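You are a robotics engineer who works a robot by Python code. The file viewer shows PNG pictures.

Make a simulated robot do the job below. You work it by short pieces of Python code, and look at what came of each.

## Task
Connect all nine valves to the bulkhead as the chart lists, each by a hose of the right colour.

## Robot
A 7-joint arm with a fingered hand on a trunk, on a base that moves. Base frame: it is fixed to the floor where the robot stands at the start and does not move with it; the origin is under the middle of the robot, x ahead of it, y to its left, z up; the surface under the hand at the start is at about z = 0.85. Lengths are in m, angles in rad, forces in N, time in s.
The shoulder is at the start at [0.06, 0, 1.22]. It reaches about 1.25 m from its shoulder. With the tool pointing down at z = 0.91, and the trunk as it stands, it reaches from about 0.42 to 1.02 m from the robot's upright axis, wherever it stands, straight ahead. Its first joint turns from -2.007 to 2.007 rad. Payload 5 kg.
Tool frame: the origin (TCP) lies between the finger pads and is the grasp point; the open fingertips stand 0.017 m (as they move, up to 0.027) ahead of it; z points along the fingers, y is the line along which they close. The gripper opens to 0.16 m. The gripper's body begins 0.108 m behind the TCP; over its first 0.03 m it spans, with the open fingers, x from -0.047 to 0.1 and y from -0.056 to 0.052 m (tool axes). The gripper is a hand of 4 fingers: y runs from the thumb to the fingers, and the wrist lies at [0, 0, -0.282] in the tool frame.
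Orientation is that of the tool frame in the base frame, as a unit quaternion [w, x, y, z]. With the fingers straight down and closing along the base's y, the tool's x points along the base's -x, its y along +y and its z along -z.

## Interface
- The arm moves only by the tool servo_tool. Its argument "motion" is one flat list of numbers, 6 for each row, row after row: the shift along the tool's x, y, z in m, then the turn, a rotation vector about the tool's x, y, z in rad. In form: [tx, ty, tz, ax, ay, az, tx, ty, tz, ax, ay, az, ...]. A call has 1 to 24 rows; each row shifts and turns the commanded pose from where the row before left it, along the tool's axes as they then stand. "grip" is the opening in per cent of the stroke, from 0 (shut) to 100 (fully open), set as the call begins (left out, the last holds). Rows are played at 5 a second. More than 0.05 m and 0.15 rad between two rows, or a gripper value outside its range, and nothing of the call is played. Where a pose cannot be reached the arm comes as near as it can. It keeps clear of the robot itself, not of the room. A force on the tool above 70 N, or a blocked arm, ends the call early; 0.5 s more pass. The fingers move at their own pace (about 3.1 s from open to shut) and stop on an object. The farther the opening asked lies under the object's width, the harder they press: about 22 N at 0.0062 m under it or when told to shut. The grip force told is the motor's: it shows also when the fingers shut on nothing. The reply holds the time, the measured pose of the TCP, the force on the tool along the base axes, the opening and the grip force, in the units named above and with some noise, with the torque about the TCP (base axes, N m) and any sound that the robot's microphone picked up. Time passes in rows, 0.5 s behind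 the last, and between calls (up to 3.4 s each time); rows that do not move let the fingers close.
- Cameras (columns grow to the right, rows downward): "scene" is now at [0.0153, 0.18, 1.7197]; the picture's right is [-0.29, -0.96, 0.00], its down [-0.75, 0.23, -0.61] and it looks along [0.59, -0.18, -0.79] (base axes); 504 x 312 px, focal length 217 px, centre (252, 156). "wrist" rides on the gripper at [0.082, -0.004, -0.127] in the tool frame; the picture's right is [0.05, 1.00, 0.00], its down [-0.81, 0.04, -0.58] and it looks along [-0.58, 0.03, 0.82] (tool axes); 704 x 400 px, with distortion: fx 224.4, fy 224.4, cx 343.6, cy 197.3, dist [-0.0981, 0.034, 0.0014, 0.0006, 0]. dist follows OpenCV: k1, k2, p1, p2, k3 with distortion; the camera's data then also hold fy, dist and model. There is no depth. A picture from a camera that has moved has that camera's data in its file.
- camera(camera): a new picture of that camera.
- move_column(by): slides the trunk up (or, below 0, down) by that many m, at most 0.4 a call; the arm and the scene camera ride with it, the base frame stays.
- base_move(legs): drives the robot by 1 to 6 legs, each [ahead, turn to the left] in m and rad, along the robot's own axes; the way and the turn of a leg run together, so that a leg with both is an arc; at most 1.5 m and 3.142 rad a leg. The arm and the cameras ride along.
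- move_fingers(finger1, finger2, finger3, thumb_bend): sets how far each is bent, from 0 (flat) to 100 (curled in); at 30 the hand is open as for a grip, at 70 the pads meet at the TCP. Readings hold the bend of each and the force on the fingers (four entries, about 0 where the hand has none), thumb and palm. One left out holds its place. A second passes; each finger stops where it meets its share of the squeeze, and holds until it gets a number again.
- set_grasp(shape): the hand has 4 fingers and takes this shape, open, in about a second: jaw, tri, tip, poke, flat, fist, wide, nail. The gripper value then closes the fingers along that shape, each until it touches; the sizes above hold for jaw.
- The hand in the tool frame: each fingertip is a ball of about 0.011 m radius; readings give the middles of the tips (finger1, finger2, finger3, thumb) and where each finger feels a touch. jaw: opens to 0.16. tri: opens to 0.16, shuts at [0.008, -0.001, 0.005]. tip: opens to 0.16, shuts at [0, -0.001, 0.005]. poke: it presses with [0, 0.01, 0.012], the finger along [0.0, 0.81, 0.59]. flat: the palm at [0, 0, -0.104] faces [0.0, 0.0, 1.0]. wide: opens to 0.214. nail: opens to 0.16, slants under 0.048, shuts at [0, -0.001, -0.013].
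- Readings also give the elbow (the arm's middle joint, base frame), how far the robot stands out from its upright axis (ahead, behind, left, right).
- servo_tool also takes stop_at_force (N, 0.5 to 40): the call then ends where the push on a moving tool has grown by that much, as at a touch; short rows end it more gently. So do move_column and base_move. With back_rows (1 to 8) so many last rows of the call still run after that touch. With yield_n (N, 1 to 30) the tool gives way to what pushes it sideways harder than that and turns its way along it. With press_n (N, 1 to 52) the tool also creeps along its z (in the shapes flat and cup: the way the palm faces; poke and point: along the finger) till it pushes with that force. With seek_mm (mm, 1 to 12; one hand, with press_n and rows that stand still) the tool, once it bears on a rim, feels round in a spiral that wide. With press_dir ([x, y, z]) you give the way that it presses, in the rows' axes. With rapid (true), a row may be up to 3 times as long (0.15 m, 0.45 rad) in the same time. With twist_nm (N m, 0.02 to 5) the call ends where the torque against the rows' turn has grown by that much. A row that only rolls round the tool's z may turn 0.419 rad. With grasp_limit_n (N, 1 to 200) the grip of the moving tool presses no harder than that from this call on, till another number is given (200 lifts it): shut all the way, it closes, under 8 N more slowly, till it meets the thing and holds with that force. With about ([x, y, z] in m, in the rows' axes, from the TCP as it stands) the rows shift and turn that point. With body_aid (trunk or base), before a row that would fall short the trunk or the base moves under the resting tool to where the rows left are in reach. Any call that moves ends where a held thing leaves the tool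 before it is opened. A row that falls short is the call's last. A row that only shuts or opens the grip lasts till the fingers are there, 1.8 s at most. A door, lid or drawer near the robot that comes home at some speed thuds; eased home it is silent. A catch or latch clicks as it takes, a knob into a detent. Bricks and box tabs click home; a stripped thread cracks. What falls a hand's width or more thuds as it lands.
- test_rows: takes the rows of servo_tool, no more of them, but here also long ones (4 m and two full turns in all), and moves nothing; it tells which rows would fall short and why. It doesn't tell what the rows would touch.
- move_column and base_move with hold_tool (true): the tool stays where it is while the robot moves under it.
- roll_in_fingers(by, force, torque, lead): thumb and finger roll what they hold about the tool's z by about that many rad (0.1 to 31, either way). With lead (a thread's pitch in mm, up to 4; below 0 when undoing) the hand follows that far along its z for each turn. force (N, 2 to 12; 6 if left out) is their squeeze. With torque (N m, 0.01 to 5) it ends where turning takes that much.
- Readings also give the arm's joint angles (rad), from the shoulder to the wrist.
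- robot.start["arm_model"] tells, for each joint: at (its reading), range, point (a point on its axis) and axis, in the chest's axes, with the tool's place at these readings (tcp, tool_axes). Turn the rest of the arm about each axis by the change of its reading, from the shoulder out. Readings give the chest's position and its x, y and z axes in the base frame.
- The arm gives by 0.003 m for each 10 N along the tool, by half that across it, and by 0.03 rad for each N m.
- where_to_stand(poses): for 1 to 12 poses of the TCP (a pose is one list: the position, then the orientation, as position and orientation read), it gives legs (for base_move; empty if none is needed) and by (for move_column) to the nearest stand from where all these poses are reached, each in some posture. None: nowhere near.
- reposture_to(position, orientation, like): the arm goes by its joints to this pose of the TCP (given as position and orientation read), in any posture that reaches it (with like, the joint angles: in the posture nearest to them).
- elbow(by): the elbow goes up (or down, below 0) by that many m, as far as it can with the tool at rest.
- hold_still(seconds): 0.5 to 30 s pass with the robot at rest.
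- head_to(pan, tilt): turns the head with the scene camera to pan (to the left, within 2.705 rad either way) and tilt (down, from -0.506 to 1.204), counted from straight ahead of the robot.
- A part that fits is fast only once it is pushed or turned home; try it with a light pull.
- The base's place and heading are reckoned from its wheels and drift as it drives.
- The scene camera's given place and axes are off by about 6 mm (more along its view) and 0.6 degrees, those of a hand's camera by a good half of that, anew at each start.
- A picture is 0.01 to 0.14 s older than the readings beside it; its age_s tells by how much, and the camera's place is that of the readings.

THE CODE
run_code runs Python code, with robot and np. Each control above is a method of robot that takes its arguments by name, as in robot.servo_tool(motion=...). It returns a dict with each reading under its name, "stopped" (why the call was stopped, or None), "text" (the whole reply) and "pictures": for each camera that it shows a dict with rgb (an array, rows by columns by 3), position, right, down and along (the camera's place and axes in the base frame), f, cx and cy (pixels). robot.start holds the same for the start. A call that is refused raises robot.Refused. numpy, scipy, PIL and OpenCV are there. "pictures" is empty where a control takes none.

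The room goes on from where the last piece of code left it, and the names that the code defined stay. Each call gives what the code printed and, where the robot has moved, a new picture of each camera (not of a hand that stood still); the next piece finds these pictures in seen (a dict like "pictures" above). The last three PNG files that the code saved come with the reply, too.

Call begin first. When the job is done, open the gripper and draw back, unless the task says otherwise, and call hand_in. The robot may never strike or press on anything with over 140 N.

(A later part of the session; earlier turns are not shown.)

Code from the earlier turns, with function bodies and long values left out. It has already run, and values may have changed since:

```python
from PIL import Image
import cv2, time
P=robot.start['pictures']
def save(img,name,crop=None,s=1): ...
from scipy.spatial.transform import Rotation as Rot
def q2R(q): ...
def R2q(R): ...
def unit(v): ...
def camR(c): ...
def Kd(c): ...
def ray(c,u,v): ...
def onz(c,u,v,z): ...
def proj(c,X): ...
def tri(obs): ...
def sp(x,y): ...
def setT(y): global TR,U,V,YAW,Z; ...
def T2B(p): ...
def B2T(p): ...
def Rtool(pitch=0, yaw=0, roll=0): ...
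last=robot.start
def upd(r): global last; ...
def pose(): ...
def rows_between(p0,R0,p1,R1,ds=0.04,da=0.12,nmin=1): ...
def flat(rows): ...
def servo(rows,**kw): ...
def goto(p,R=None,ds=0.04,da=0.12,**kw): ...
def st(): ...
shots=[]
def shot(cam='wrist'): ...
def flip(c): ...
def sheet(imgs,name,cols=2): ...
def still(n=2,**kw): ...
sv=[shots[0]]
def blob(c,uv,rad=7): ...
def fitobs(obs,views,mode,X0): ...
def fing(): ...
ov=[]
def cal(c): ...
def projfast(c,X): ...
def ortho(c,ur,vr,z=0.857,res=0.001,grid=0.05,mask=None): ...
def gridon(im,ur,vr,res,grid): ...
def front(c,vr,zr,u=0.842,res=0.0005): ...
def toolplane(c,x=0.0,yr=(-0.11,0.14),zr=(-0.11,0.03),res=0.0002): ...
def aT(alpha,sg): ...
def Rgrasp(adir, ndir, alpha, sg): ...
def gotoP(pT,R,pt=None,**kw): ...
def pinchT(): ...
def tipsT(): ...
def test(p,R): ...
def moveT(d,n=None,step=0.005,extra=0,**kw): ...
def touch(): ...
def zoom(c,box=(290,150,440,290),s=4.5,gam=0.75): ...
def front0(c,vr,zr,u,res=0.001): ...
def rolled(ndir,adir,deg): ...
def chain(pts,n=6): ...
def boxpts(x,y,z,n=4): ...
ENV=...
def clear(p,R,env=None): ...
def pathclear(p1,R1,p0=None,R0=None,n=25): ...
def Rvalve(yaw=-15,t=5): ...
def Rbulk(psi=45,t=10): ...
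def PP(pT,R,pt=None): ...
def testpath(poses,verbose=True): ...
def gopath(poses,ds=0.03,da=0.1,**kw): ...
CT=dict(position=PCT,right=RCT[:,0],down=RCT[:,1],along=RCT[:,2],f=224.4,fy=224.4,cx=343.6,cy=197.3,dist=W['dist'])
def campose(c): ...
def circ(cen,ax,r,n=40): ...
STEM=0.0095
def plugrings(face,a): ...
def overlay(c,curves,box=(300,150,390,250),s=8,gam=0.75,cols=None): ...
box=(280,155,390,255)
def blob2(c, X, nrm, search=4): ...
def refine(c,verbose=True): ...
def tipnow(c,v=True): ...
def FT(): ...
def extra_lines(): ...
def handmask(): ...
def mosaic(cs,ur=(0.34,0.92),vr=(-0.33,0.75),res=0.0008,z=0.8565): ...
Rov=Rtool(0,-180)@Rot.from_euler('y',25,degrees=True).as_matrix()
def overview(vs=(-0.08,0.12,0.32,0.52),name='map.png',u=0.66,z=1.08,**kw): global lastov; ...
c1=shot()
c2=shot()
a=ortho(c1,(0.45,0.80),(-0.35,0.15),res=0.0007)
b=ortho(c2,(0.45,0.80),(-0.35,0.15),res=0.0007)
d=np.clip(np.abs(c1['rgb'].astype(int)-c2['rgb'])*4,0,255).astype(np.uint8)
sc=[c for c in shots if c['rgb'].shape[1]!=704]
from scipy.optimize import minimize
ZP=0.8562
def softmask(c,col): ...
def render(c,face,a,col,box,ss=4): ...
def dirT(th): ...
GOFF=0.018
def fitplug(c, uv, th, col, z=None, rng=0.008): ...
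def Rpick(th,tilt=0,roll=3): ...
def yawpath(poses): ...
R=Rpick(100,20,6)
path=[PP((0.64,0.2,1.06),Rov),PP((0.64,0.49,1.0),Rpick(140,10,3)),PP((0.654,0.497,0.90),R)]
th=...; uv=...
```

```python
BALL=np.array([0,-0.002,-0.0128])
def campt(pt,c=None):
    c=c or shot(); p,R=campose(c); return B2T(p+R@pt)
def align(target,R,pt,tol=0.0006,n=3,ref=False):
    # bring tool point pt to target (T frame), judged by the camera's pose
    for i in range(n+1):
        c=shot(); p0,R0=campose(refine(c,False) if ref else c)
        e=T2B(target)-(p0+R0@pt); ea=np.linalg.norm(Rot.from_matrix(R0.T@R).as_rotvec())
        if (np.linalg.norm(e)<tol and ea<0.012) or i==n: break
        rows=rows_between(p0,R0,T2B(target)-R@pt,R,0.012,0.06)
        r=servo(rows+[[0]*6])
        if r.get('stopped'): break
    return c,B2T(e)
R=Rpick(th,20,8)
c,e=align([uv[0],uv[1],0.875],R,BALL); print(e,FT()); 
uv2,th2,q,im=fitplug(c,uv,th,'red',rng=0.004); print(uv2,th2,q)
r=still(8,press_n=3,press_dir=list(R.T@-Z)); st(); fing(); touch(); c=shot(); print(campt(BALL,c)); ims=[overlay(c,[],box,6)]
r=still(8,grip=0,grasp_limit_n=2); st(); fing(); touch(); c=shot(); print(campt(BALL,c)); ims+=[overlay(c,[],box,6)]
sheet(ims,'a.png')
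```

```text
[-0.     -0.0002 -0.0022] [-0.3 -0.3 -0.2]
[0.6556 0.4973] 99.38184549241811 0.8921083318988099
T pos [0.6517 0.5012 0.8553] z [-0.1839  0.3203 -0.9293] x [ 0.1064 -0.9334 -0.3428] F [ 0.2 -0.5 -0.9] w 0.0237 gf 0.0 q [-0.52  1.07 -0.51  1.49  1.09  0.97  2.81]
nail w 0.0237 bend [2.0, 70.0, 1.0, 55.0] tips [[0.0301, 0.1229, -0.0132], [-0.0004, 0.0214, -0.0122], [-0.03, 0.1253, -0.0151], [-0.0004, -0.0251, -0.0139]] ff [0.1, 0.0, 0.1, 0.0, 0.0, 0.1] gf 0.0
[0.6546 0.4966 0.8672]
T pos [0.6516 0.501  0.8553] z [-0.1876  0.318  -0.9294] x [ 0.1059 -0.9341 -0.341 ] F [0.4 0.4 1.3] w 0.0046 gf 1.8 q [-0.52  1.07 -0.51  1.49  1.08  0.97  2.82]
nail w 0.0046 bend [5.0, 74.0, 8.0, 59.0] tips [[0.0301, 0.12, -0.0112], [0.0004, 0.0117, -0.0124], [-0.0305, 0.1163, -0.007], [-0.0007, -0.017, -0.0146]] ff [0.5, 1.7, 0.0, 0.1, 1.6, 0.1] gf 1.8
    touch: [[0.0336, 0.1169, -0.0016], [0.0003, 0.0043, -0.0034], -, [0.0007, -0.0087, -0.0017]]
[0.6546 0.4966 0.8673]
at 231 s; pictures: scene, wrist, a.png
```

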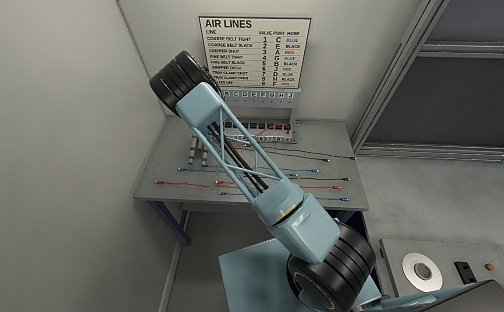

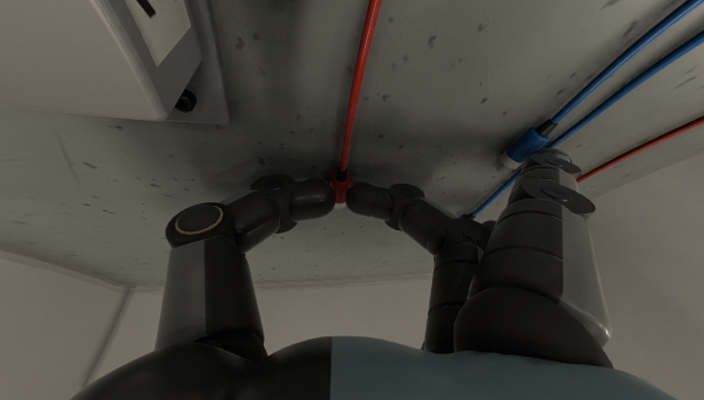

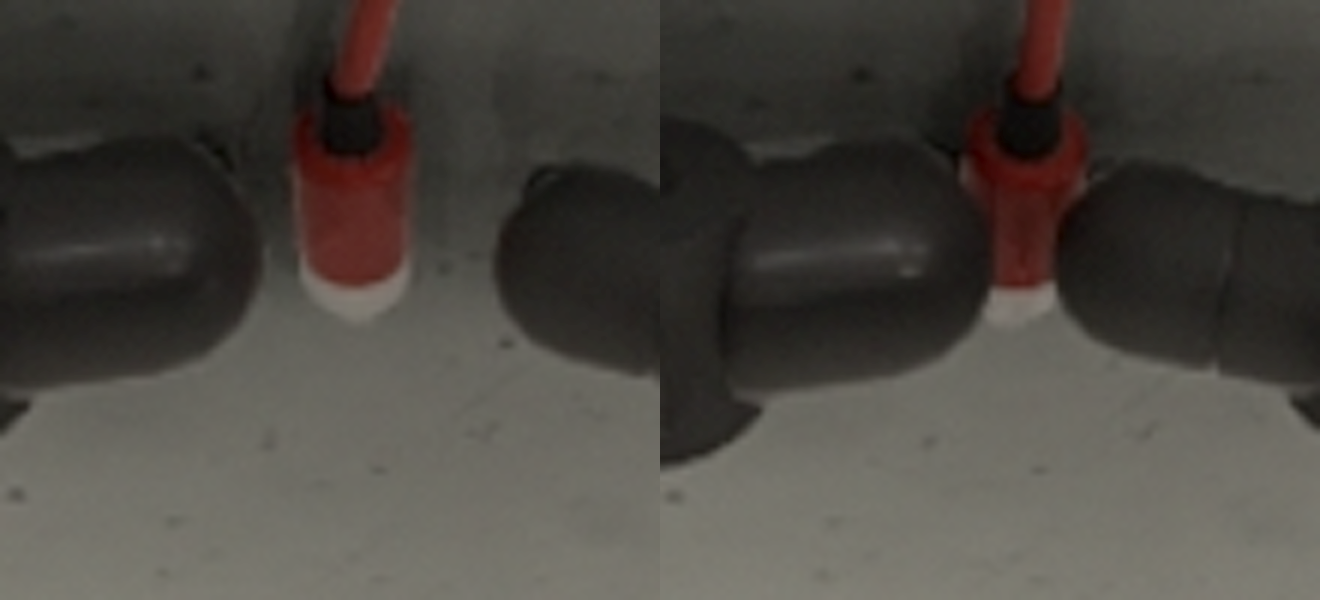

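```python
still(4,grip=14)
for i in range(5):
    moveT((0,0,-0.001),n=1,extra=2); c=shot(); print(campt(BALL,c),FT()); touch()
    if FT()[2]>3: break
ims=[overlay(c,[],box,6)]
r=still(8,grip=0,grasp_limit_n=2); st(); fing(); touch(); c=shot(); print(campt(BALL,c)); ims+=[overlay(c,[],box,6)]
sheet(ims,'a.png')
```

```text
[0.6561 0.4959 0.8659] [ 0.3 -0.2  0.2]
[0.6555 0.4955 0.8664] [-0.3 -0.4 -0.1]
[0.6562 0.4969 0.8646] [-0.6  0.3  2.2]
    touch: [-, -, -, [0.0079, -0.0246, -0.003]]
[0.6558 0.497  0.8643] [-0.7  0.   2.8]
    touch: [-, -, -, [0.0079, -0.0245, -0.0031]]
[0.6555 0.4965 0.865 ] [-0.5 -0.5  5.3]
    touch: [-, -, -, [0.0074, -0.0246, -0.0024]]
T pos [0.6517 0.5011 0.8518] z [-0.1887  0.3132 -0.9307] x [ 0.1105 -0.935  -0.3371] F [ 0.3 -0.8  4. ] w 0.0059 gf 1.7 q [-0.51  1.07 -0.51  1.48  1.08  0.97  2.82]
nail w 0.0059 bend [5.0, 74.0, 10.0, 58.0] tips [[0.0298, 0.1213, -0.0127], [0.0003, 0.0119, -0.0122], [-0.0298, 0.1158, -0.0084], [0.0, -0.0169, -0.0143]] ff [3.3, 1.8, 0.1, 0.0, 2.2, 0.0] gf 1.7
    touch: [[0.033, 0.1224, -0.0042], [-0.0039, 0.0035, -0.003], -, [-0.0004, -0.0118, -0.0019]]
[0.6566 0.4957 0.864 ]
at 240 s; pictures: scene, wrist, a.png
```

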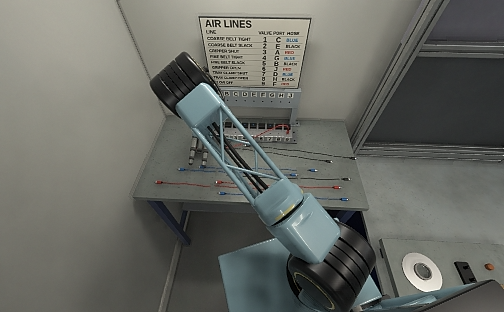

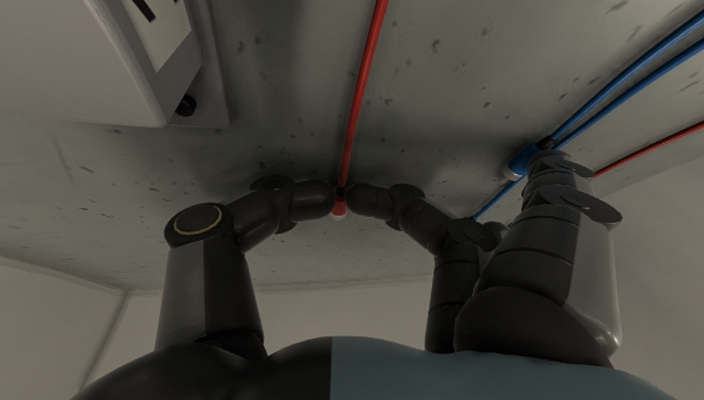

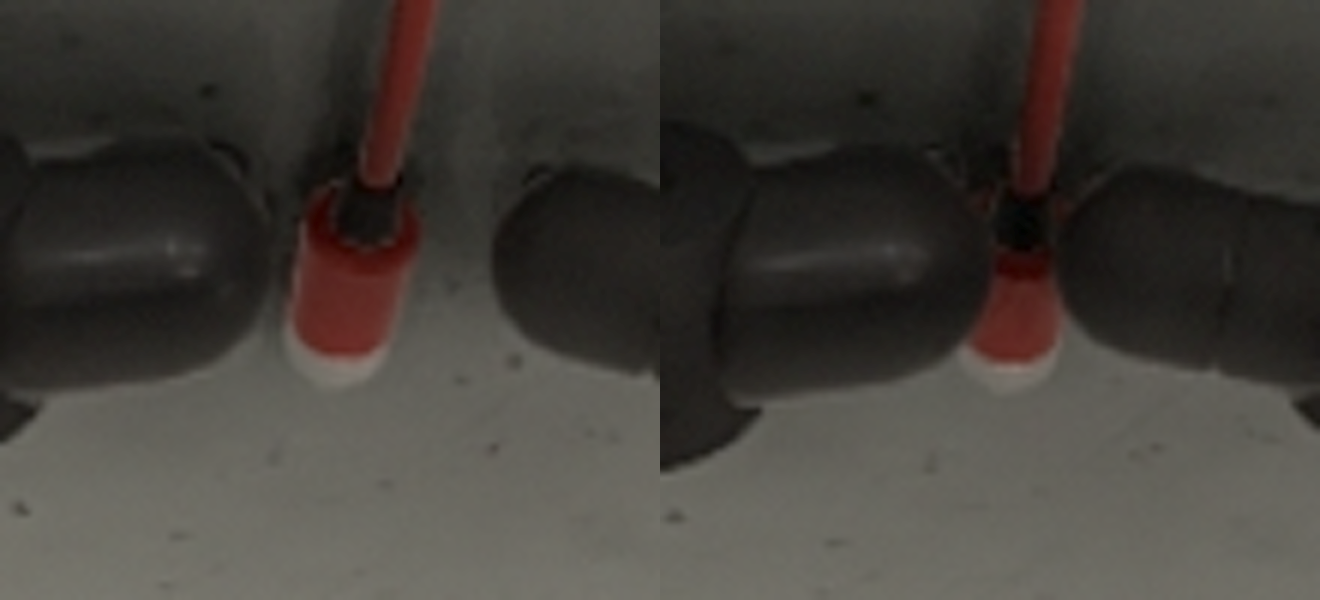

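```python
still(4,grip=15); moveT((0,0,0.02),step=0.005)
uv=np.array([0.654,0.507]); ims=[]
for i in range(4):
    c=shot(); uv,th,q,im=fitplug(c,uv,th,'red',rng=0.008); print(last['t'],uv,th,q); ims.append(im)
    upd(robot.hold_still(seconds=2))
sheet([c['rgb'],ims[-1]],'a.png')
```

```text
244.3 [0.6524 0.5038] 94.57835285924239 0.8553959179498445
248.0 [0.6525 0.5036] 94.61478075965884 0.8493269949442817
250.0 [0.6525 0.5037] 94.59965602531669 0.8499466984610957
252.0 [0.6525 0.5037] 94.60992221910931 0.858002717270277
at 254 s; pictures: scene, wrist, a.png
```

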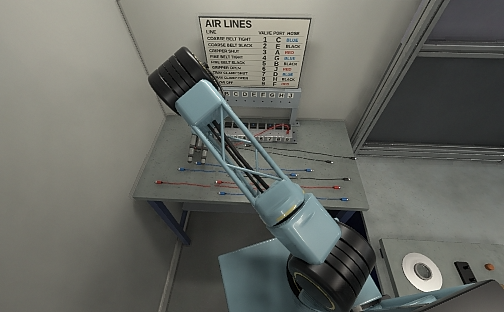

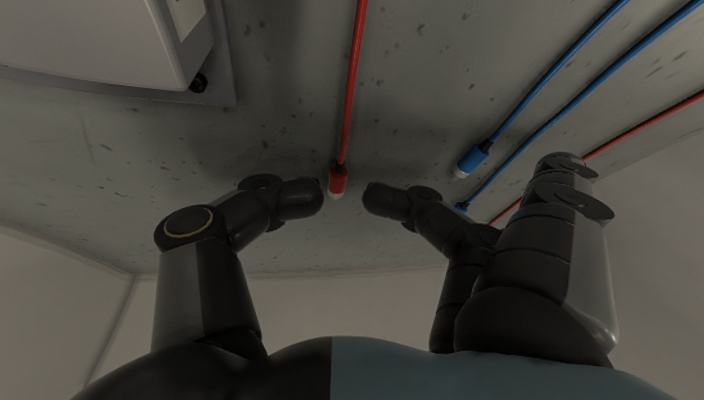

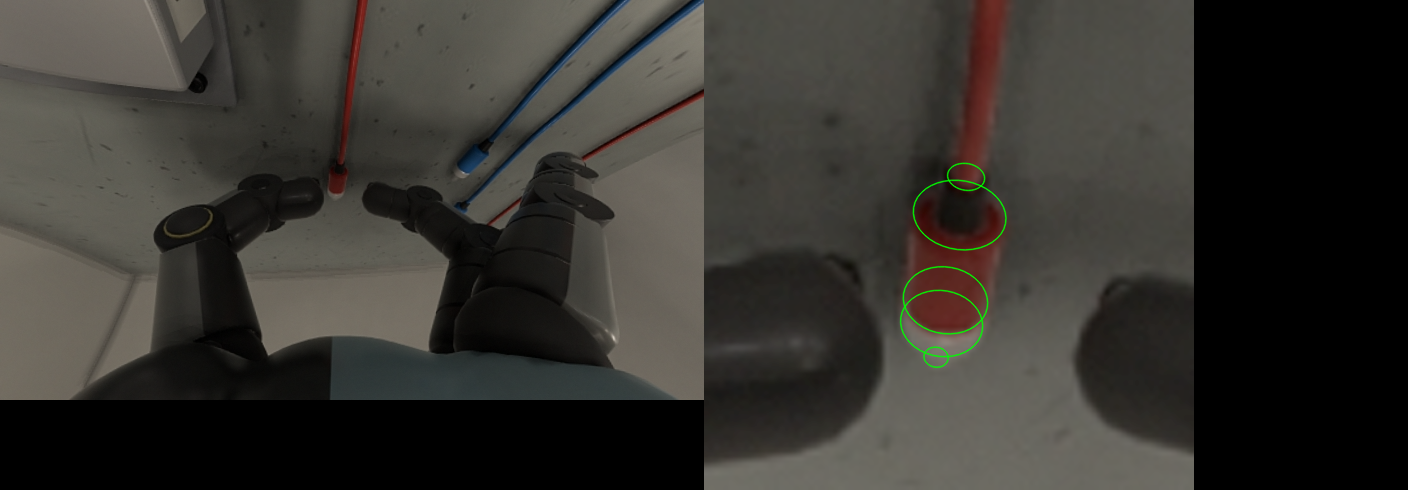

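```python
R=Rpick(th,20,7)
c,e=align([uv[0],uv[1],0.871],R,BALL); print(e,FT()); 
def down(F=3,step=0.0015,n=12):
    for i in range(n):
        moveT((0,0,-step),n=1,extra=2)
        if FT()[2]>F-1: break
    return FT()
print(down()); c=shot(); print(campt(BALL,c)); touch(); ims=[overlay(c,[],box,6)]
r=still(8,grip=0,grasp_limit_n=2); st(); fing(); touch(); c=shot(); print(campt(BALL,c)); ims+=[overlay(c,[],box,6)]
r=moveT((0,0,0.02),step=0.005,extra=2); fing(); touch(); ims+=[overlay(shot(),[],box,6)]
still(6,grip=0,grasp_limit_n=200); fing(); touch(); ims+=[overlay(shot(),[],box,6)]
sheet(ims,'a.png')
```

```text
[ 0.0008  0.0019 -0.0006] [-0.2  0.7  0. ]
[-0.5  0.1  2.5]
[0.651  0.5031 0.865 ]
    touch: [-, -, -, [0.0079, -0.0262, -0.003]]
T pos [0.6501 0.5086 0.8528] z [-0.1426  0.3323 -0.9324] x [ 0.0362 -0.9396 -0.3404] F [-0.4 -0.3  1.4] w 0.0063 gf 2.1 q [-0.53  1.05 -0.5   1.53  1.12  0.91  2.86]
nail w 0.0063 bend [9.0, 74.0, 11.0, 58.0] tips [[0.0303, 0.1131, -0.0057], [0.0002, 0.0106, -0.0124], [-0.03, 0.1147, -0.0071], [-0.0003, -0.0179, -0.0138]] ff [0.5, 1.3, 0.0, 0.0, 2.4, 0.1] gf 2.1
    touch: [[0.0324, 0.0995, -0.0086], [0.0002, 0.0036, -0.0079], -, [0.0051, -0.0137, -0.0059]]
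[0.6511 0.5031 0.8646]
nail w 0.0046 bend [8.0, 74.0, 9.0, 59.0] tips [[0.0295, 0.1158, -0.007], [0.0002, 0.0106, -0.0124], [-0.03, 0.1158, -0.0077], [-0.0003, -0.0179, -0.0138]] ff [0.0, 1.7, 0.1, 0.1, 1.7, 0.1] gf 1.5
    touch: [-, [0.0005, 0.0037, -0.0018], -, [0.0011, -0.0095, -0.0035]]
nail w 0.0029 bend [16.0, 74.0, 27.0, 59.0] tips [[0.0305, 0.1071, -0.001], [0.0001, 0.011, -0.0104], [-0.0302, 0.0944, 0.0054], [0.0003, -0.0178, -0.0124]] ff [0.0, 9.0, 0.0, 0.0, 9.1, 0.1] gf 9.6
    touch: [-, [0.0008, 0.0028, -0.0026], -, [0.0013, -0.0086, -0.0028]]
at 267 s; pictures: scene, wrist, a.png
```

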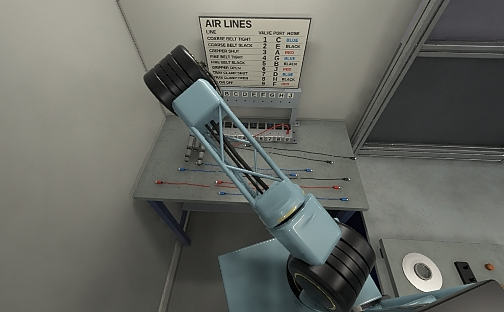

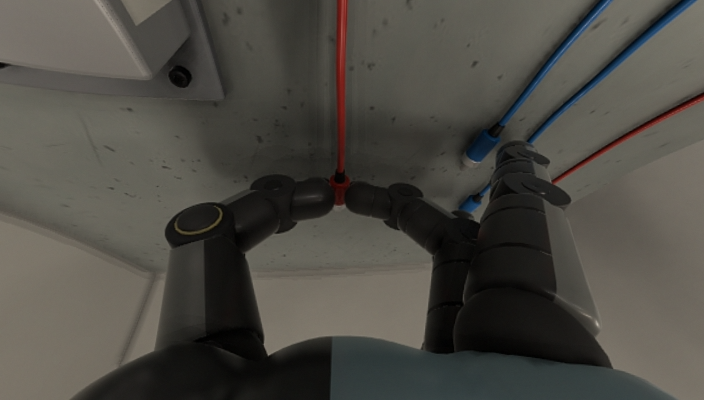

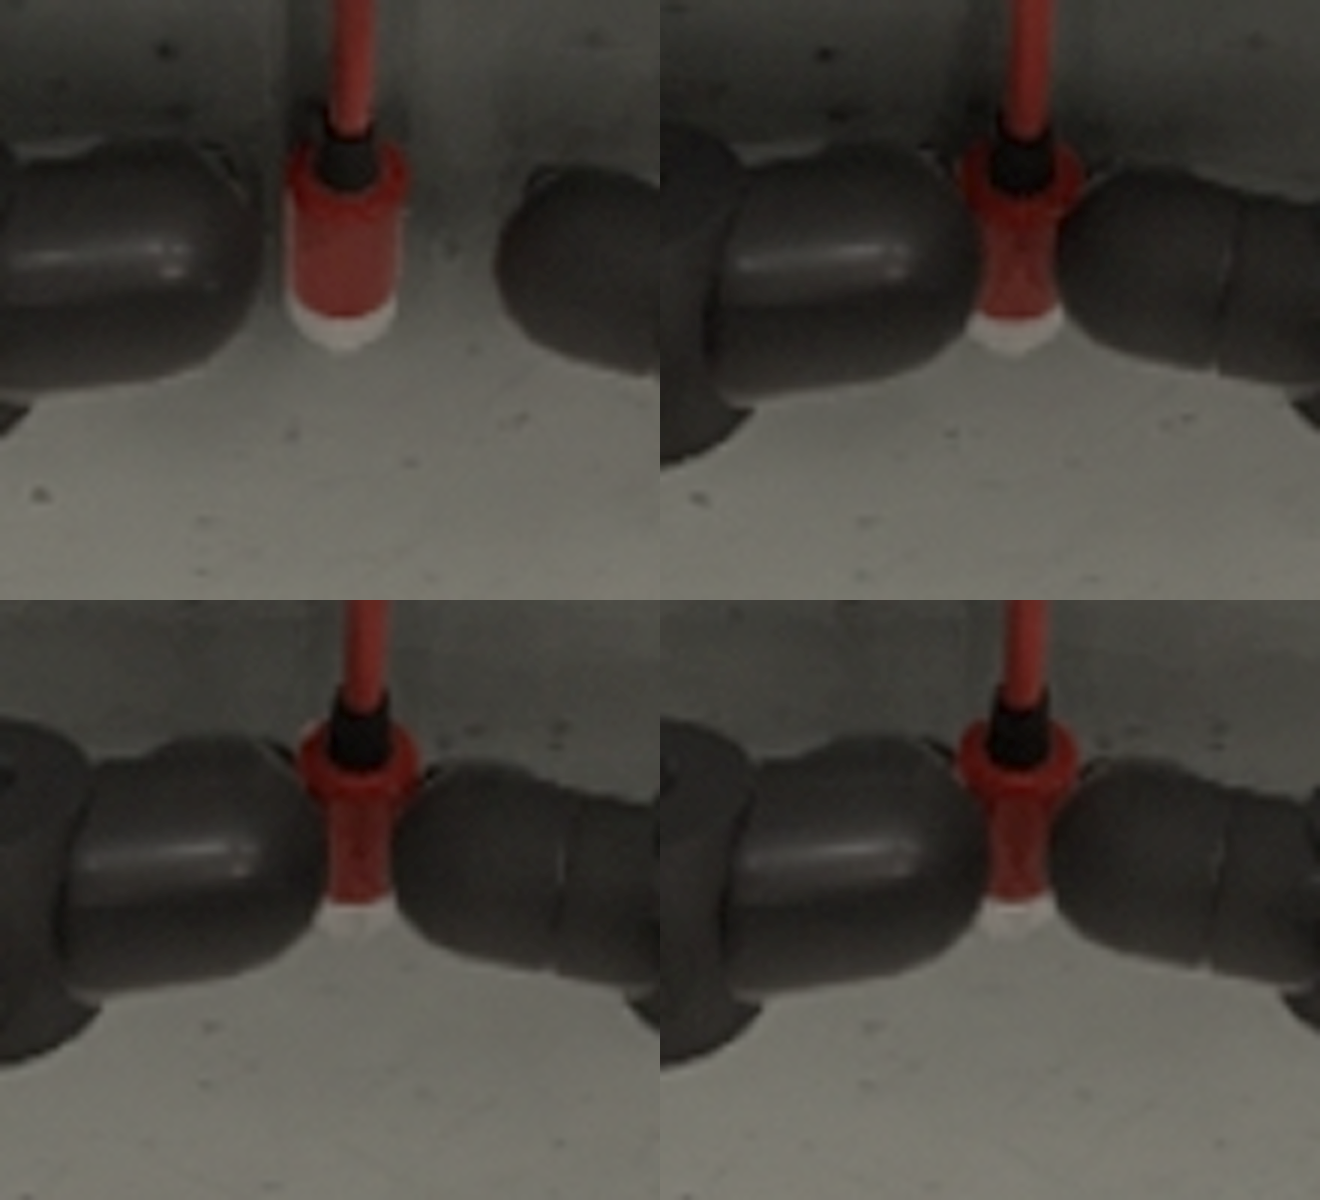

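```python
for i in range(3):
    still(6,grip=0); fing(); touch()
upd(robot.move_fingers(finger1=0,finger3=0)); upd(robot.move_fingers(finger1=0,finger3=0)); fing(); touch()
c=shot()
def plugrings(face,a):
    return [circ(face+a*d,a,r) for d,r in [(STEM,0.002),(0,0.0066),(-0.006,0.0066),(-0.024,0.0065),(-0.033,0.0026)]]
def inhand(g,y,off,alpha,yaw=0):
    # g: face ahead of the ball line; off: axis distance from the ball line
    al=np.radians(alpha); a=unit(aT(alpha,-1)+np.array([0,np.tan(np.radians(yaw)),0])); n=np.array([np.cos(al),0,np.sin(al)])
    return np.array([0,y,-0.0128])+n*off+a*g,a
bx=(315,160,365,230)
ims=[overlay(c,[],bx,9)]
for al,g,off in [(70,0.018,0.010),(78,0.018,0.010),(85,0.016,0.010)]:
    ims.append(overlay(c,[proj(CT,r) for r in plugrings(*inhand(g,-0.002,off,al))],bx,9))
ims.append(overlay(shots[58],[],bx,9)); ims.append(overlay(shots[58],[proj(CT,r) for r in plugrings(*inhand(0.018,-0.002,0.0085,90))],bx,9))
sheet(ims,'a.png',3)
```

```text
nail w 0.0029 bend [16.0, 74.0, 28.0, 59.0] tips [[0.0305, 0.1071, -0.001], [0.0001, 0.011, -0.0104], [-0.0308, 0.0941, 0.0039], [0.0003, -0.0178, -0.0124]] ff [0.0, 8.9, 0.1, 0.0, 8.9, 0.0] gf 10.0
    touch: [-, [0.0009, 0.0027, -0.0018], -, [0.0009, -0.0089, -0.0016]]
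nail w 0.0029 bend [16.0, 74.0, 28.0, 59.0] tips [[0.0305, 0.1071, -0.001], [0.0001, 0.011, -0.0104], [-0.0308, 0.0941, 0.0039], [0.0003, -0.0178, -0.0124]] ff [0.0, 8.9, 0.1, 0.0, 9.0, 0.0] gf 9.8
    touch: [-, [0.0017, 0.0033, -0.0021], -, [0.0006, -0.0089, -0.0024]]
nail w 0.0029 bend [16.0, 74.0, 28.0, 59.0] tips [[0.0305, 0.1071, -0.001], [0.0001, 0.011, -0.0104], [-0.0308, 0.0941, 0.0039], [0.0003, -0.0178, -0.0124]] ff [0.0, 8.9, 0.0, 0.1, 8.9, 0.0] gf 10.1
    touch: [-, [0.0004, 0.0029, -0.0016], -, [0.0003, -0.009, -0.0026]]
fingers w 0.1244 bend [6.0, 74.0, 0.0, 59.0] tips [[0.0306, 0.1189, -0.0092], [0.0001, 0.011, -0.0104], [-0.0299, 0.1265, -0.0163], [0.0, -0.0169, -0.0129]] ff [0.0, 8.4, 0.0, 0.1, 8.3, 0.0] gf 8.0
    touch: [-, [0.001, 0.0035, -0.0021], -, [0.0012, -0.0081, -0.0004]]
at 273 s; pictures: scene, wrist, a.png
```

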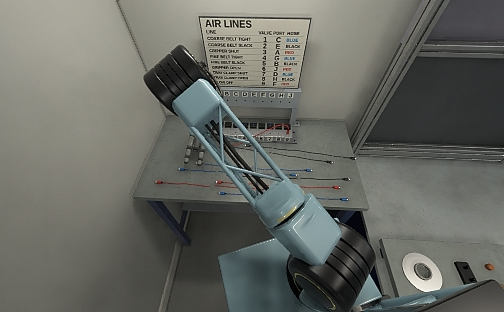

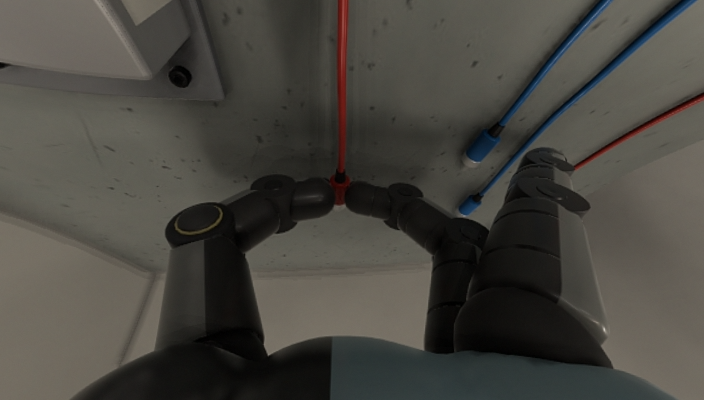

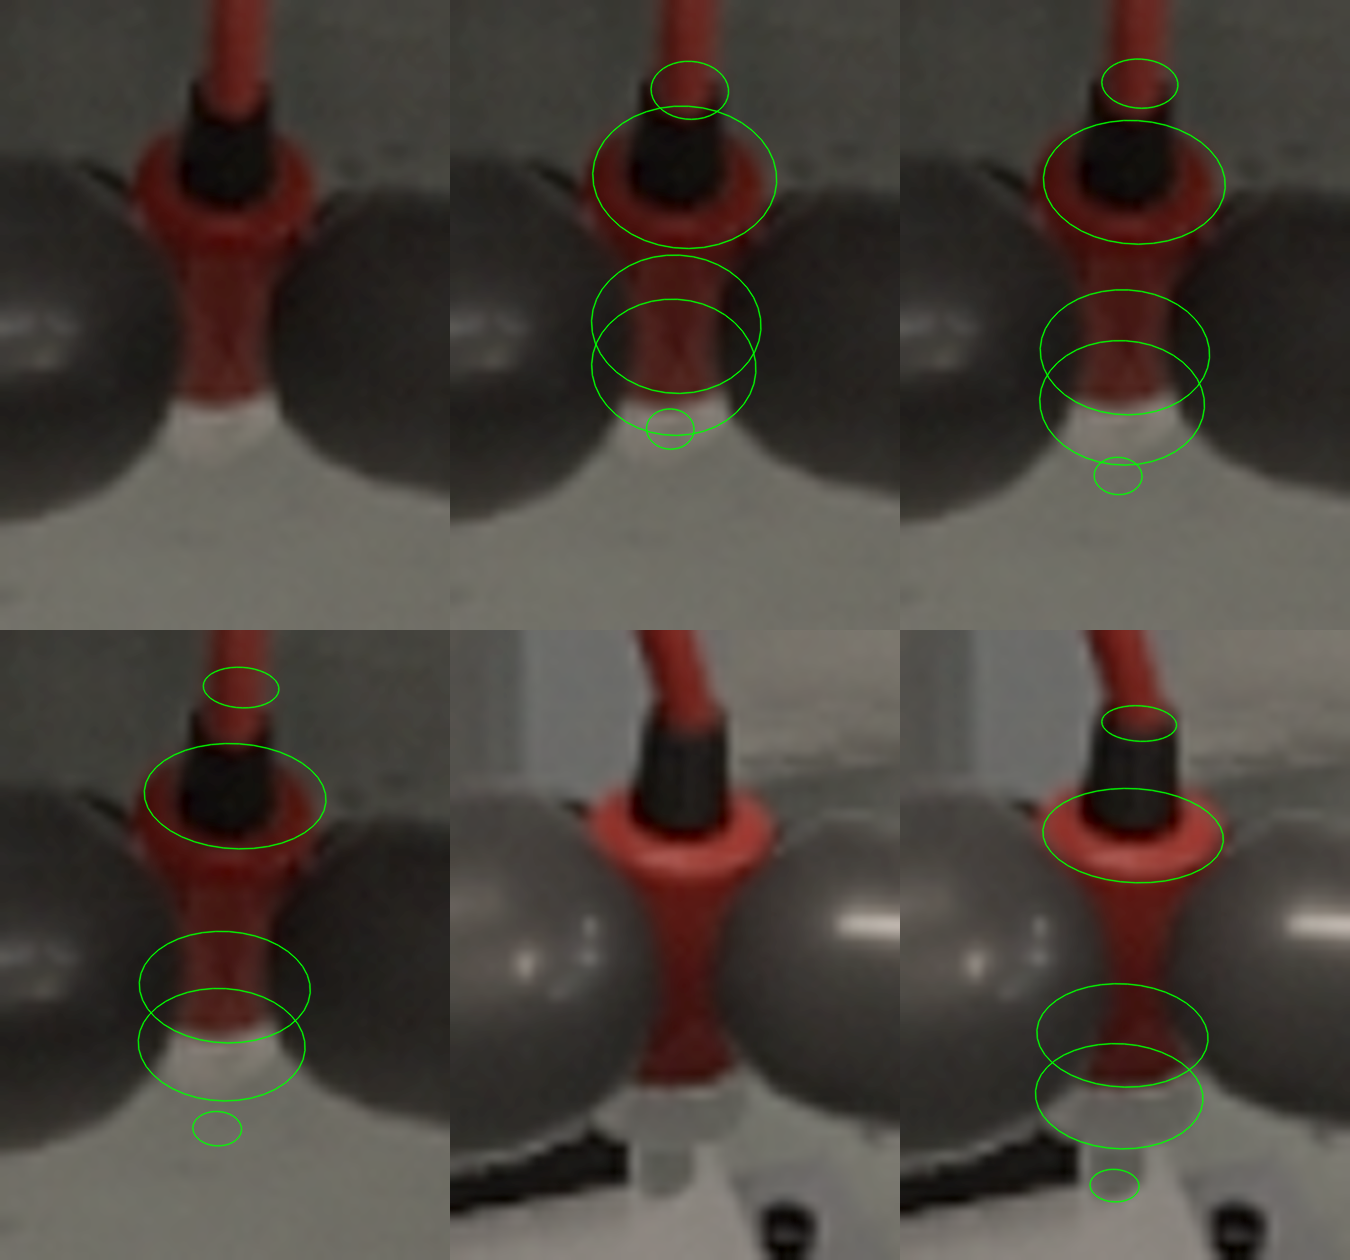

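```python
def down(F=3,step=0.0012,n=14):
    for i in range(n):
        moveT((0,0,-step),n=1,extra=2)
        if FT()[2]>F-1: break
    return FT()
moveT((0,0,-0.013),step=0.004); print(down()); still(5,grip=15); moveT((0,0,0.025),step=0.006)
def hover(uv,th,col,tilt=0,roll=4,rng=0.008,z=0.892):
    R=Rpick(th,tilt,roll)
    gopath([PP((uv[0],uv[1],z),R,BALL)],grip=15,grasp_limit_n=200)
    while abs(last['gripper_width']-0.024)>0.003: still(3)
    c=shot(); uv,th,q,im=fitplug(c,uv,th,col,rng=rng); print('fit',uv,round(th,1),round(q,2))
    return uv,th,q,[c['rgb'],im]
def grab(uv,th,col,tilt=0,roll=4,side=0.0,grip=13.5,lim=3):
    R=Rpick(th,tilt,roll); sh=B2T(R[:,1])[:2]*side
    if grip: still(2,grip=grip)
    c,e=align([uv[0]+sh[0],uv[1]+sh[1],0.871],R,BALL,tol=0.001,n=2)
    F=down(); c=shot(); print('down',campt(BALL,c),F); touch(); ims=[overlay(c,[],box,4)]
    still(7,grip=0,grasp_limit_n=lim); c=shot(); ims+=[overlay(c,[],box,4)]; print('shut',last['gripper_width'],last['finger forces'],FT()); touch()
    r=moveT((0,0,0.016),step=0.004,extra=1); ims+=[overlay(shot(),[],box,4)]
    if r.get('stopped') or min(last['finger forces'][1],last['finger forces'][4])<0.8:
        print('NO HOLD'); fing(); return False,ims
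    for f in (7,12,200): still(4,grip=0,grasp_limit_n=f)
    print('squeeze',last['finger forces'])
    upd(robot.move_fingers(finger1=0,finger3=0)); fing(); touch(); ims+=[overlay(shot(),[],box,4)]
    return last['finger forces'][1]>5,ims
uv,th,q,ims=hover(uv,th,'red',roll=5); sheet(ims,'a.png')
if q>0.7:
    ok,ims=grab(uv,th,'red',roll=5); sheet(ims,'b.png',4)
```

```text
[ 0.2 -0.2  2.3]
fit [0.6503 0.5046] 94.1 0.95
down [0.6517 0.5034 0.8638] [0.1 0.6 2.2]
    touch: [-, -, -, [-0.0001, -0.0246, -0.0011]]
shut 0.0067 [0.0, 2.4, 0.1, 0.1, 2.2, 0.0] [-0.1 -0.   0.7]
    touch: [-, [0.0001, 0.0037, -0.0079], -, [0.0005, -0.0065, -0.0085]]
squeeze [1.2, 18.7, 0.1, 0.0, 18.8, 0.0]
fingers w 0.1262 bend [5.0, 74.0, 2.0, 59.0] tips [[0.0296, 0.1211, -0.0113], [-0.0005, 0.0105, -0.0111], [-0.0298, 0.1232, -0.0135], [0.0006, -0.0165, -0.0137]] ff [0.0, 18.6, 0.0, 0.0, 18.9, 0.1] gf 18.7
    touch: [-, [-0.0013, 0.0038, -0.0011], -, [-0.0003, -0.0074, -0.001]]
at 297 s; pictures: scene, wrist, a.png, b.png
```

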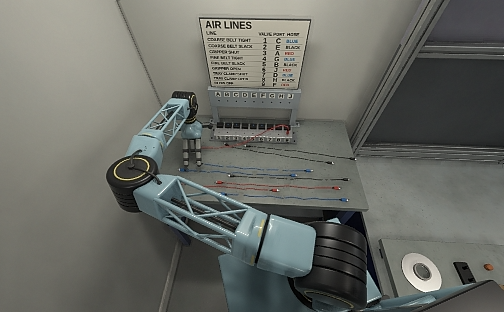

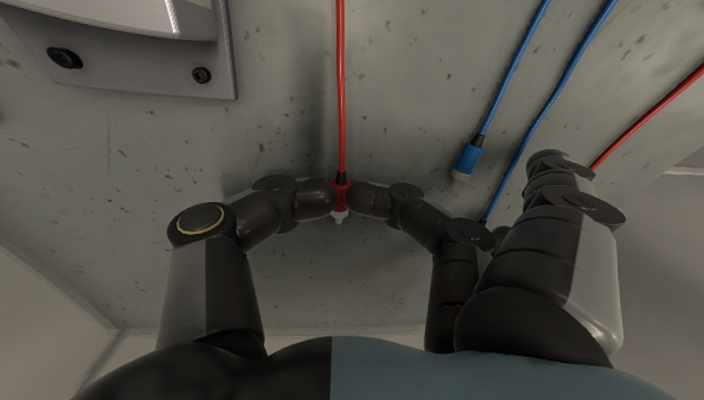

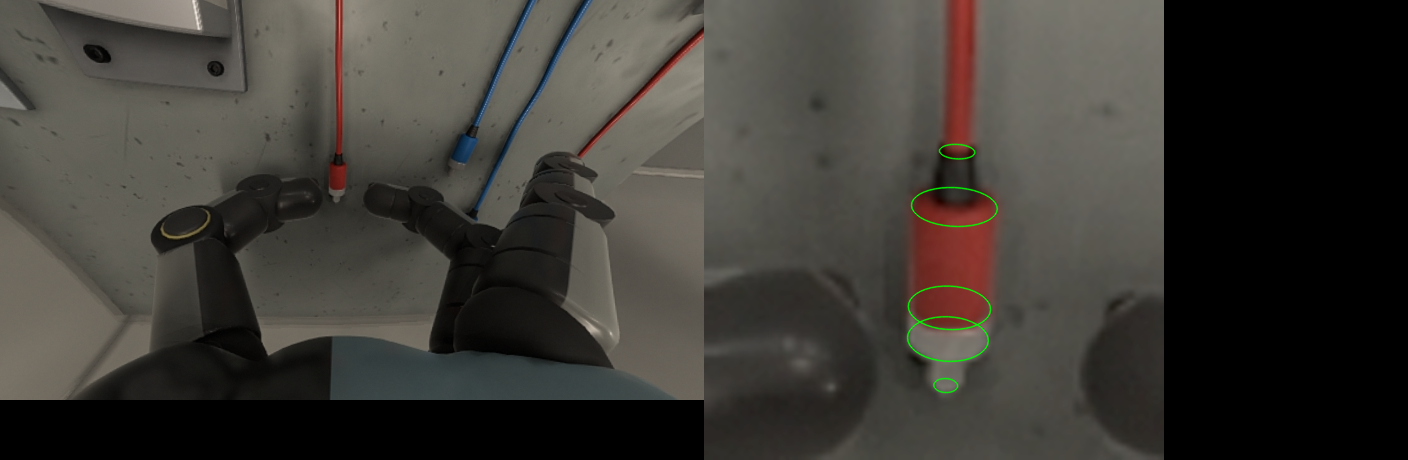

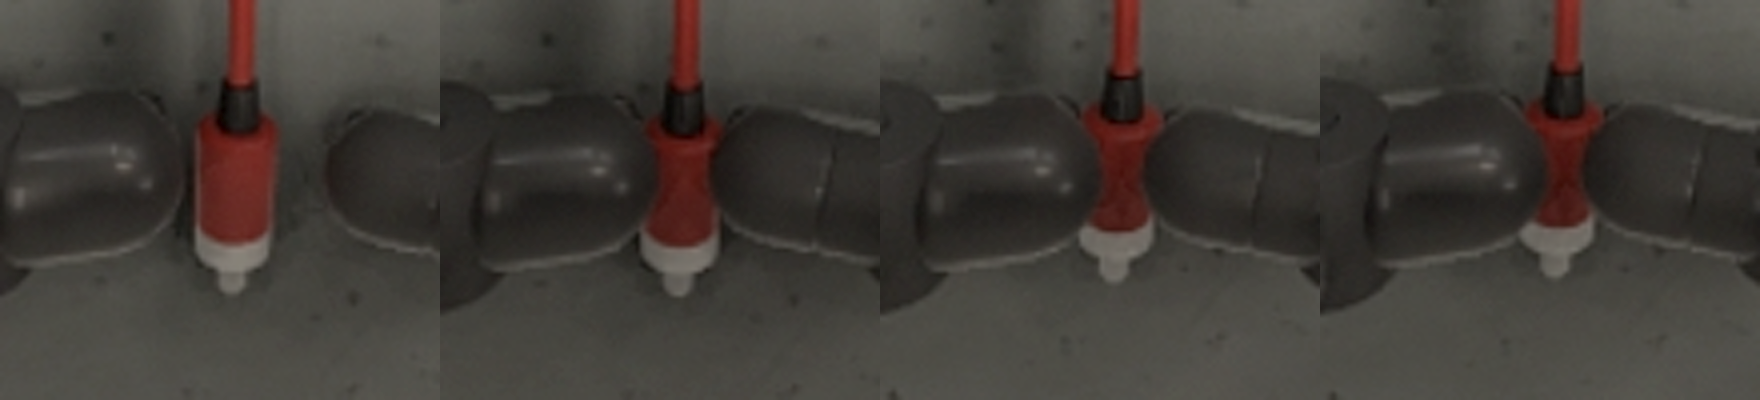

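```python
def st():
    p,R=pose()
    print('T pos',B2T(p),'z',B2T(R[:,2]).round(2),'x',B2T(R[:,0]).round(2),'F',B2T(last['ft_force']).round(1),'w',last['gripper_width'],'gf',last['grasp_force'],'q',np.round(last['joint angles'],2),'elb',B2T(last['elbow']).round(2))
st(); print(extra_lines(), [l for l in last['text'].split('\n') if l.startswith('joints allow') or l.startswith('stands')])
def PB(p,th,tilt=0,roll=0): return PP(p,Rpick(th,tilt,roll),BALL)
path=[PB((0.64,0.47,0.95),100),PB((0.62,0.42,1.05),110),PB((0.52,0.28,1.20),140),PB((0.46,0.05,1.24),180),PB((0.56,-0.2,1.21),230),PB((0.74,-0.31,1.10),290),PB((0.80,-0.27,0.97),330)]
testpath(path[:4]); testpath(path)
```

```text
T pos [0.6479 0.5036 0.866 ] z [-0.09 -0.01 -1.  ] x [ 0.07 -1.    0.  ] F [ 0.5 -0.4 -0.4] w 0.1262 gf 18.7 q [-0.97  1.52 -1.35  1.41  1.47  1.45  3.  ] elb [0.22 0.49 1.24]
[] ['stands out: [0.872, 0.31, 0.472, 0.35]']
every row is in reach [(0.0159, 'th', 'table', np.float64(0.0)), (0.0733, 'th', 'manif', np.float64(0.0)), (0.1459, 'th', 'plate', np.float64(0.0)), (0.2454, 'cam', 'chart', np.float64(0.0))]
every row is in reach [(0.0159, 'th', 'table', np.float64(0.0)), (0.0733, 'th', 'manif', np.float64(0.0)), (0.1459, 'th', 'plate', np.float64(0.0)), (0.2454, 'cam', 'chart', np.float64(0.0)), (0.2344, 'f1', 'back', np.float64(1.0)), (0.0414, 'f3', 'back', np.float64(1.0)), (0.0211, 'f3', 'back', np.float64(0.83))]
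at 297 s; pictures: scene, wrist
```

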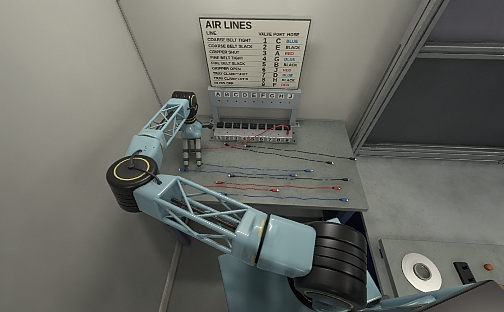

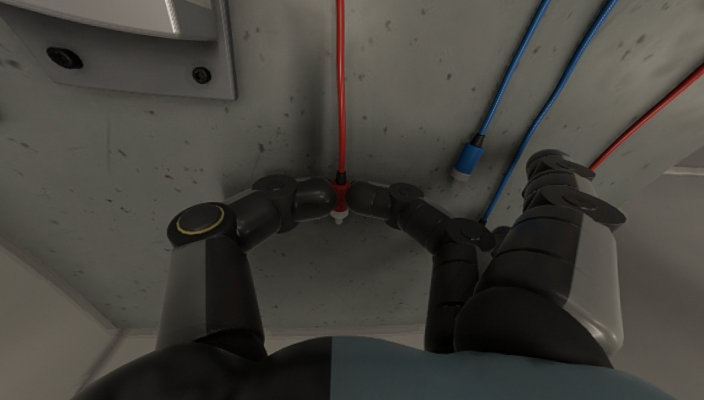

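```python
ENV['back']=((.905,1.2),(-.4,1),(0,3))
def scene_zoom(): 
    c=shot('scene'); return cv2.resize(c['rgb'][60:230,130:390],None,fx=2.7,fy=2.7,interpolation=cv2.INTER_CUBIC)
ims=[]
for seg in [path[:2],path[2:4],path[4:6]]:
    r=gopath(seg,ds=0.025,da=0.1); st(); ims+=[shot()['rgb'],scene_zoom()]
    if r.get('stopped'): break
sheet(ims,'a.png')
```

```text
T pos [0.6179 0.4202 1.037 ] z [ 0.01  0.   -1.  ] x [ 0.34 -0.94 -0.  ] F [-0.2 -0.1 -0.7] w 0.128 gf 18.5 q [-1.09  1.33 -1.53  1.72  1.34  1.5   2.54] elb [0.16 0.49 1.34]
T pos [0.4587 0.0482 1.228 ] z [ 0.01  0.   -1.  ] x [1.   0.   0.01] F [ 0.  -0.6 -0.2] w 0.128 gf 18.8 q [-1.17  0.72 -1.94  2.25  0.7   1.28  0.81] elb [0.11 0.34 1.61]
gopath err [-0.0044 -0.0008  0.002 ] 0.06881081850735755
T pos [ 0.7375 -0.3101  1.0892] z [ 0.06 -0.03 -1.  ] x [-0.33  0.94 -0.05] F [-16.5   6.7   4.6] w 0.128 gf 28.8 q [ 0.35  0.77 -0.71  1.52  0.58  1.   -1.19] elb [ 0.42 -0.    1.56]
at 310 s; pictures: scene, wrist, a.png
```

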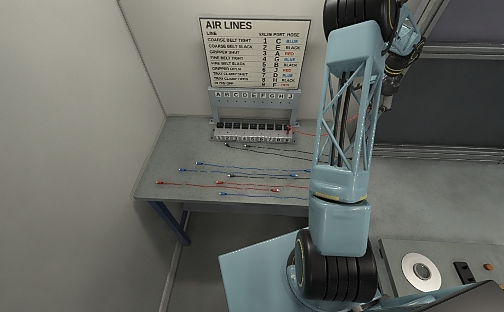

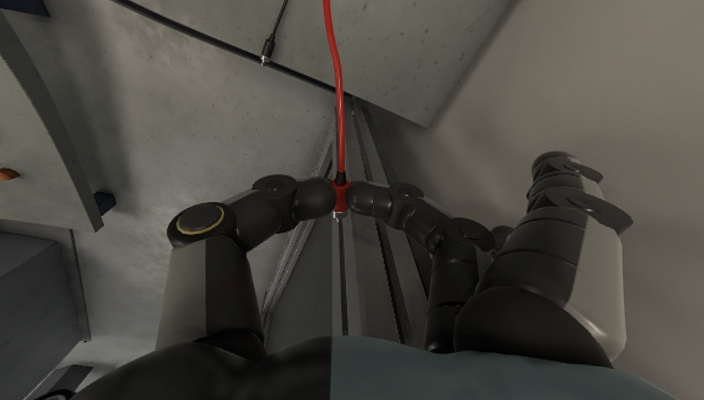

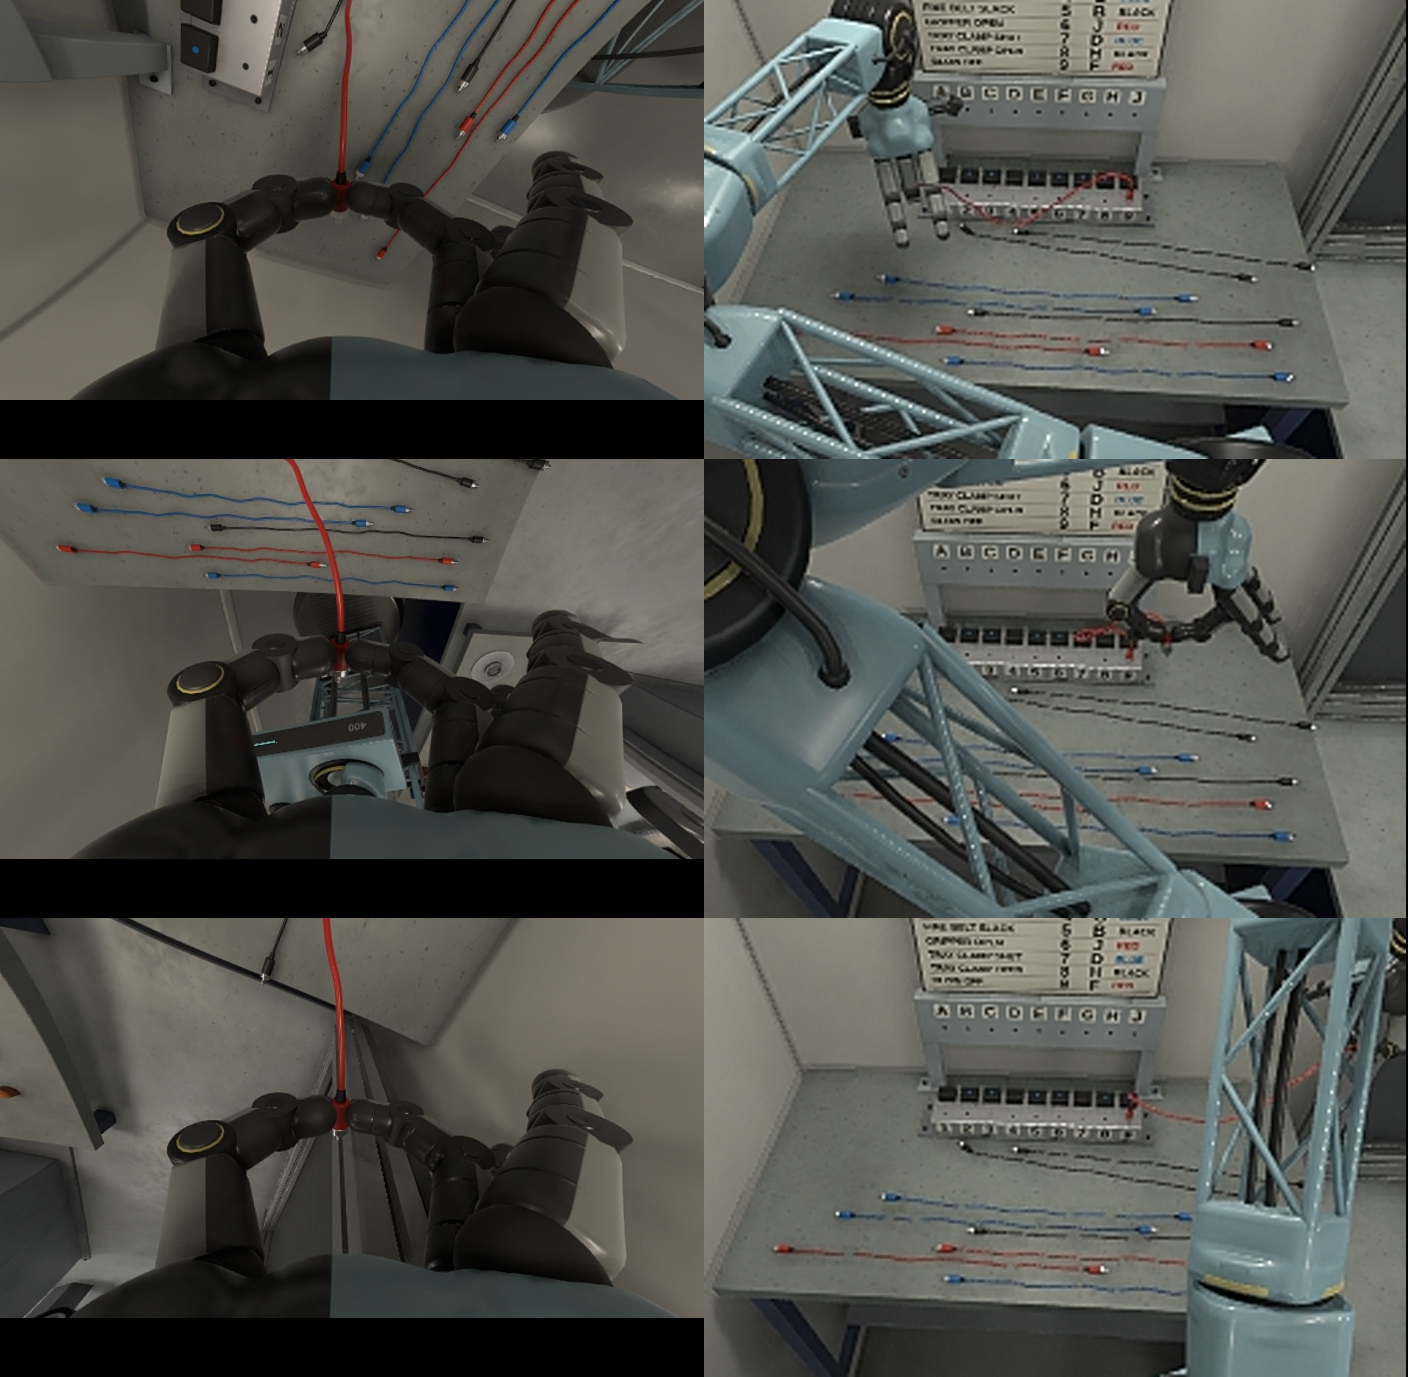

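```python
print(last['text'])
r=moveT((-0.06,0.06,0.01),step=0.01,extra=2); st(); touch()
c=shot(); 
sheet([c['rgb'],scene_zoom(),sv[0]['rgb'][::-1,::-1],ov[0]['rgb'][::-1,::-1]],'a.png')
save(P['scene']['rgb'],'b.png',(320,0,504,200),5)
```

```text
t: 309.8
position: [0.584, -0.5468, 1.0892]
orientation: [0.034, 0.712, 0.701, -0.001]
ft_force: [-13.2, 12.0, 4.6]
moment: [-1.87, -1.85, -0.17]
gripper_width: 0.128
grasp_force: 28.8
shape: fingers
bend: [3.0, 74.0, 3.0, 59.0]
finger forces: [0.0, 18.7, 0.1, 0.0, 18.8, 19.9]
fingertips: [[0.0299, 0.1234, -0.0137], [-0.0005, 0.0105, -0.0111], [-0.0303, 0.1217, -0.0118], [0.0006, -0.0165, -0.0137]]
touch: [-, [-0.0011, 0.0045, -0.0011], -, [-0.0007, -0.008, -0.0016]]
joint angles: [0.347, 0.766, -0.714, 1.524, 0.576, 0.997, -1.194]
elbow: [0.397, -0.1479, 1.563]
joints allow a turn about the tool's z of: [4.538, -2.793]
trunk travel left (down, up): [-0.58, 0.41]
robot x, y, heading: [0.0006, 0.0002, -0.0]
stands out: [0.722, 0.31, 0.35, 0.596]
chest position: [-0.0016, 0.0015, 1.2265]
chest axes: [[1.0, -0.0001, 0.0009], [0.0001, 1.0, -0.001], [-0.0009, 0.001, 1.0]]
head pan, tilt: [-0.298, 0.909]
T pos [ 0.6802 -0.2511  1.1028] z [-0.01 -0.   -1.  ] x [-0.34  0.94 -0.  ] F [-0.1  0.4 -1. ] w 0.128 gf 19.0 q [ 0.23  0.66 -0.76  1.7   0.51  1.   -1.16] elb [0.39 0.03 1.6 ]
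    touch: [-, [-0.0009, 0.0038, -0.001], -, [-0.0011, -0.0084, -0.0009]]
at 313 s; pictures: scene, wrist, a.png, b.png
```

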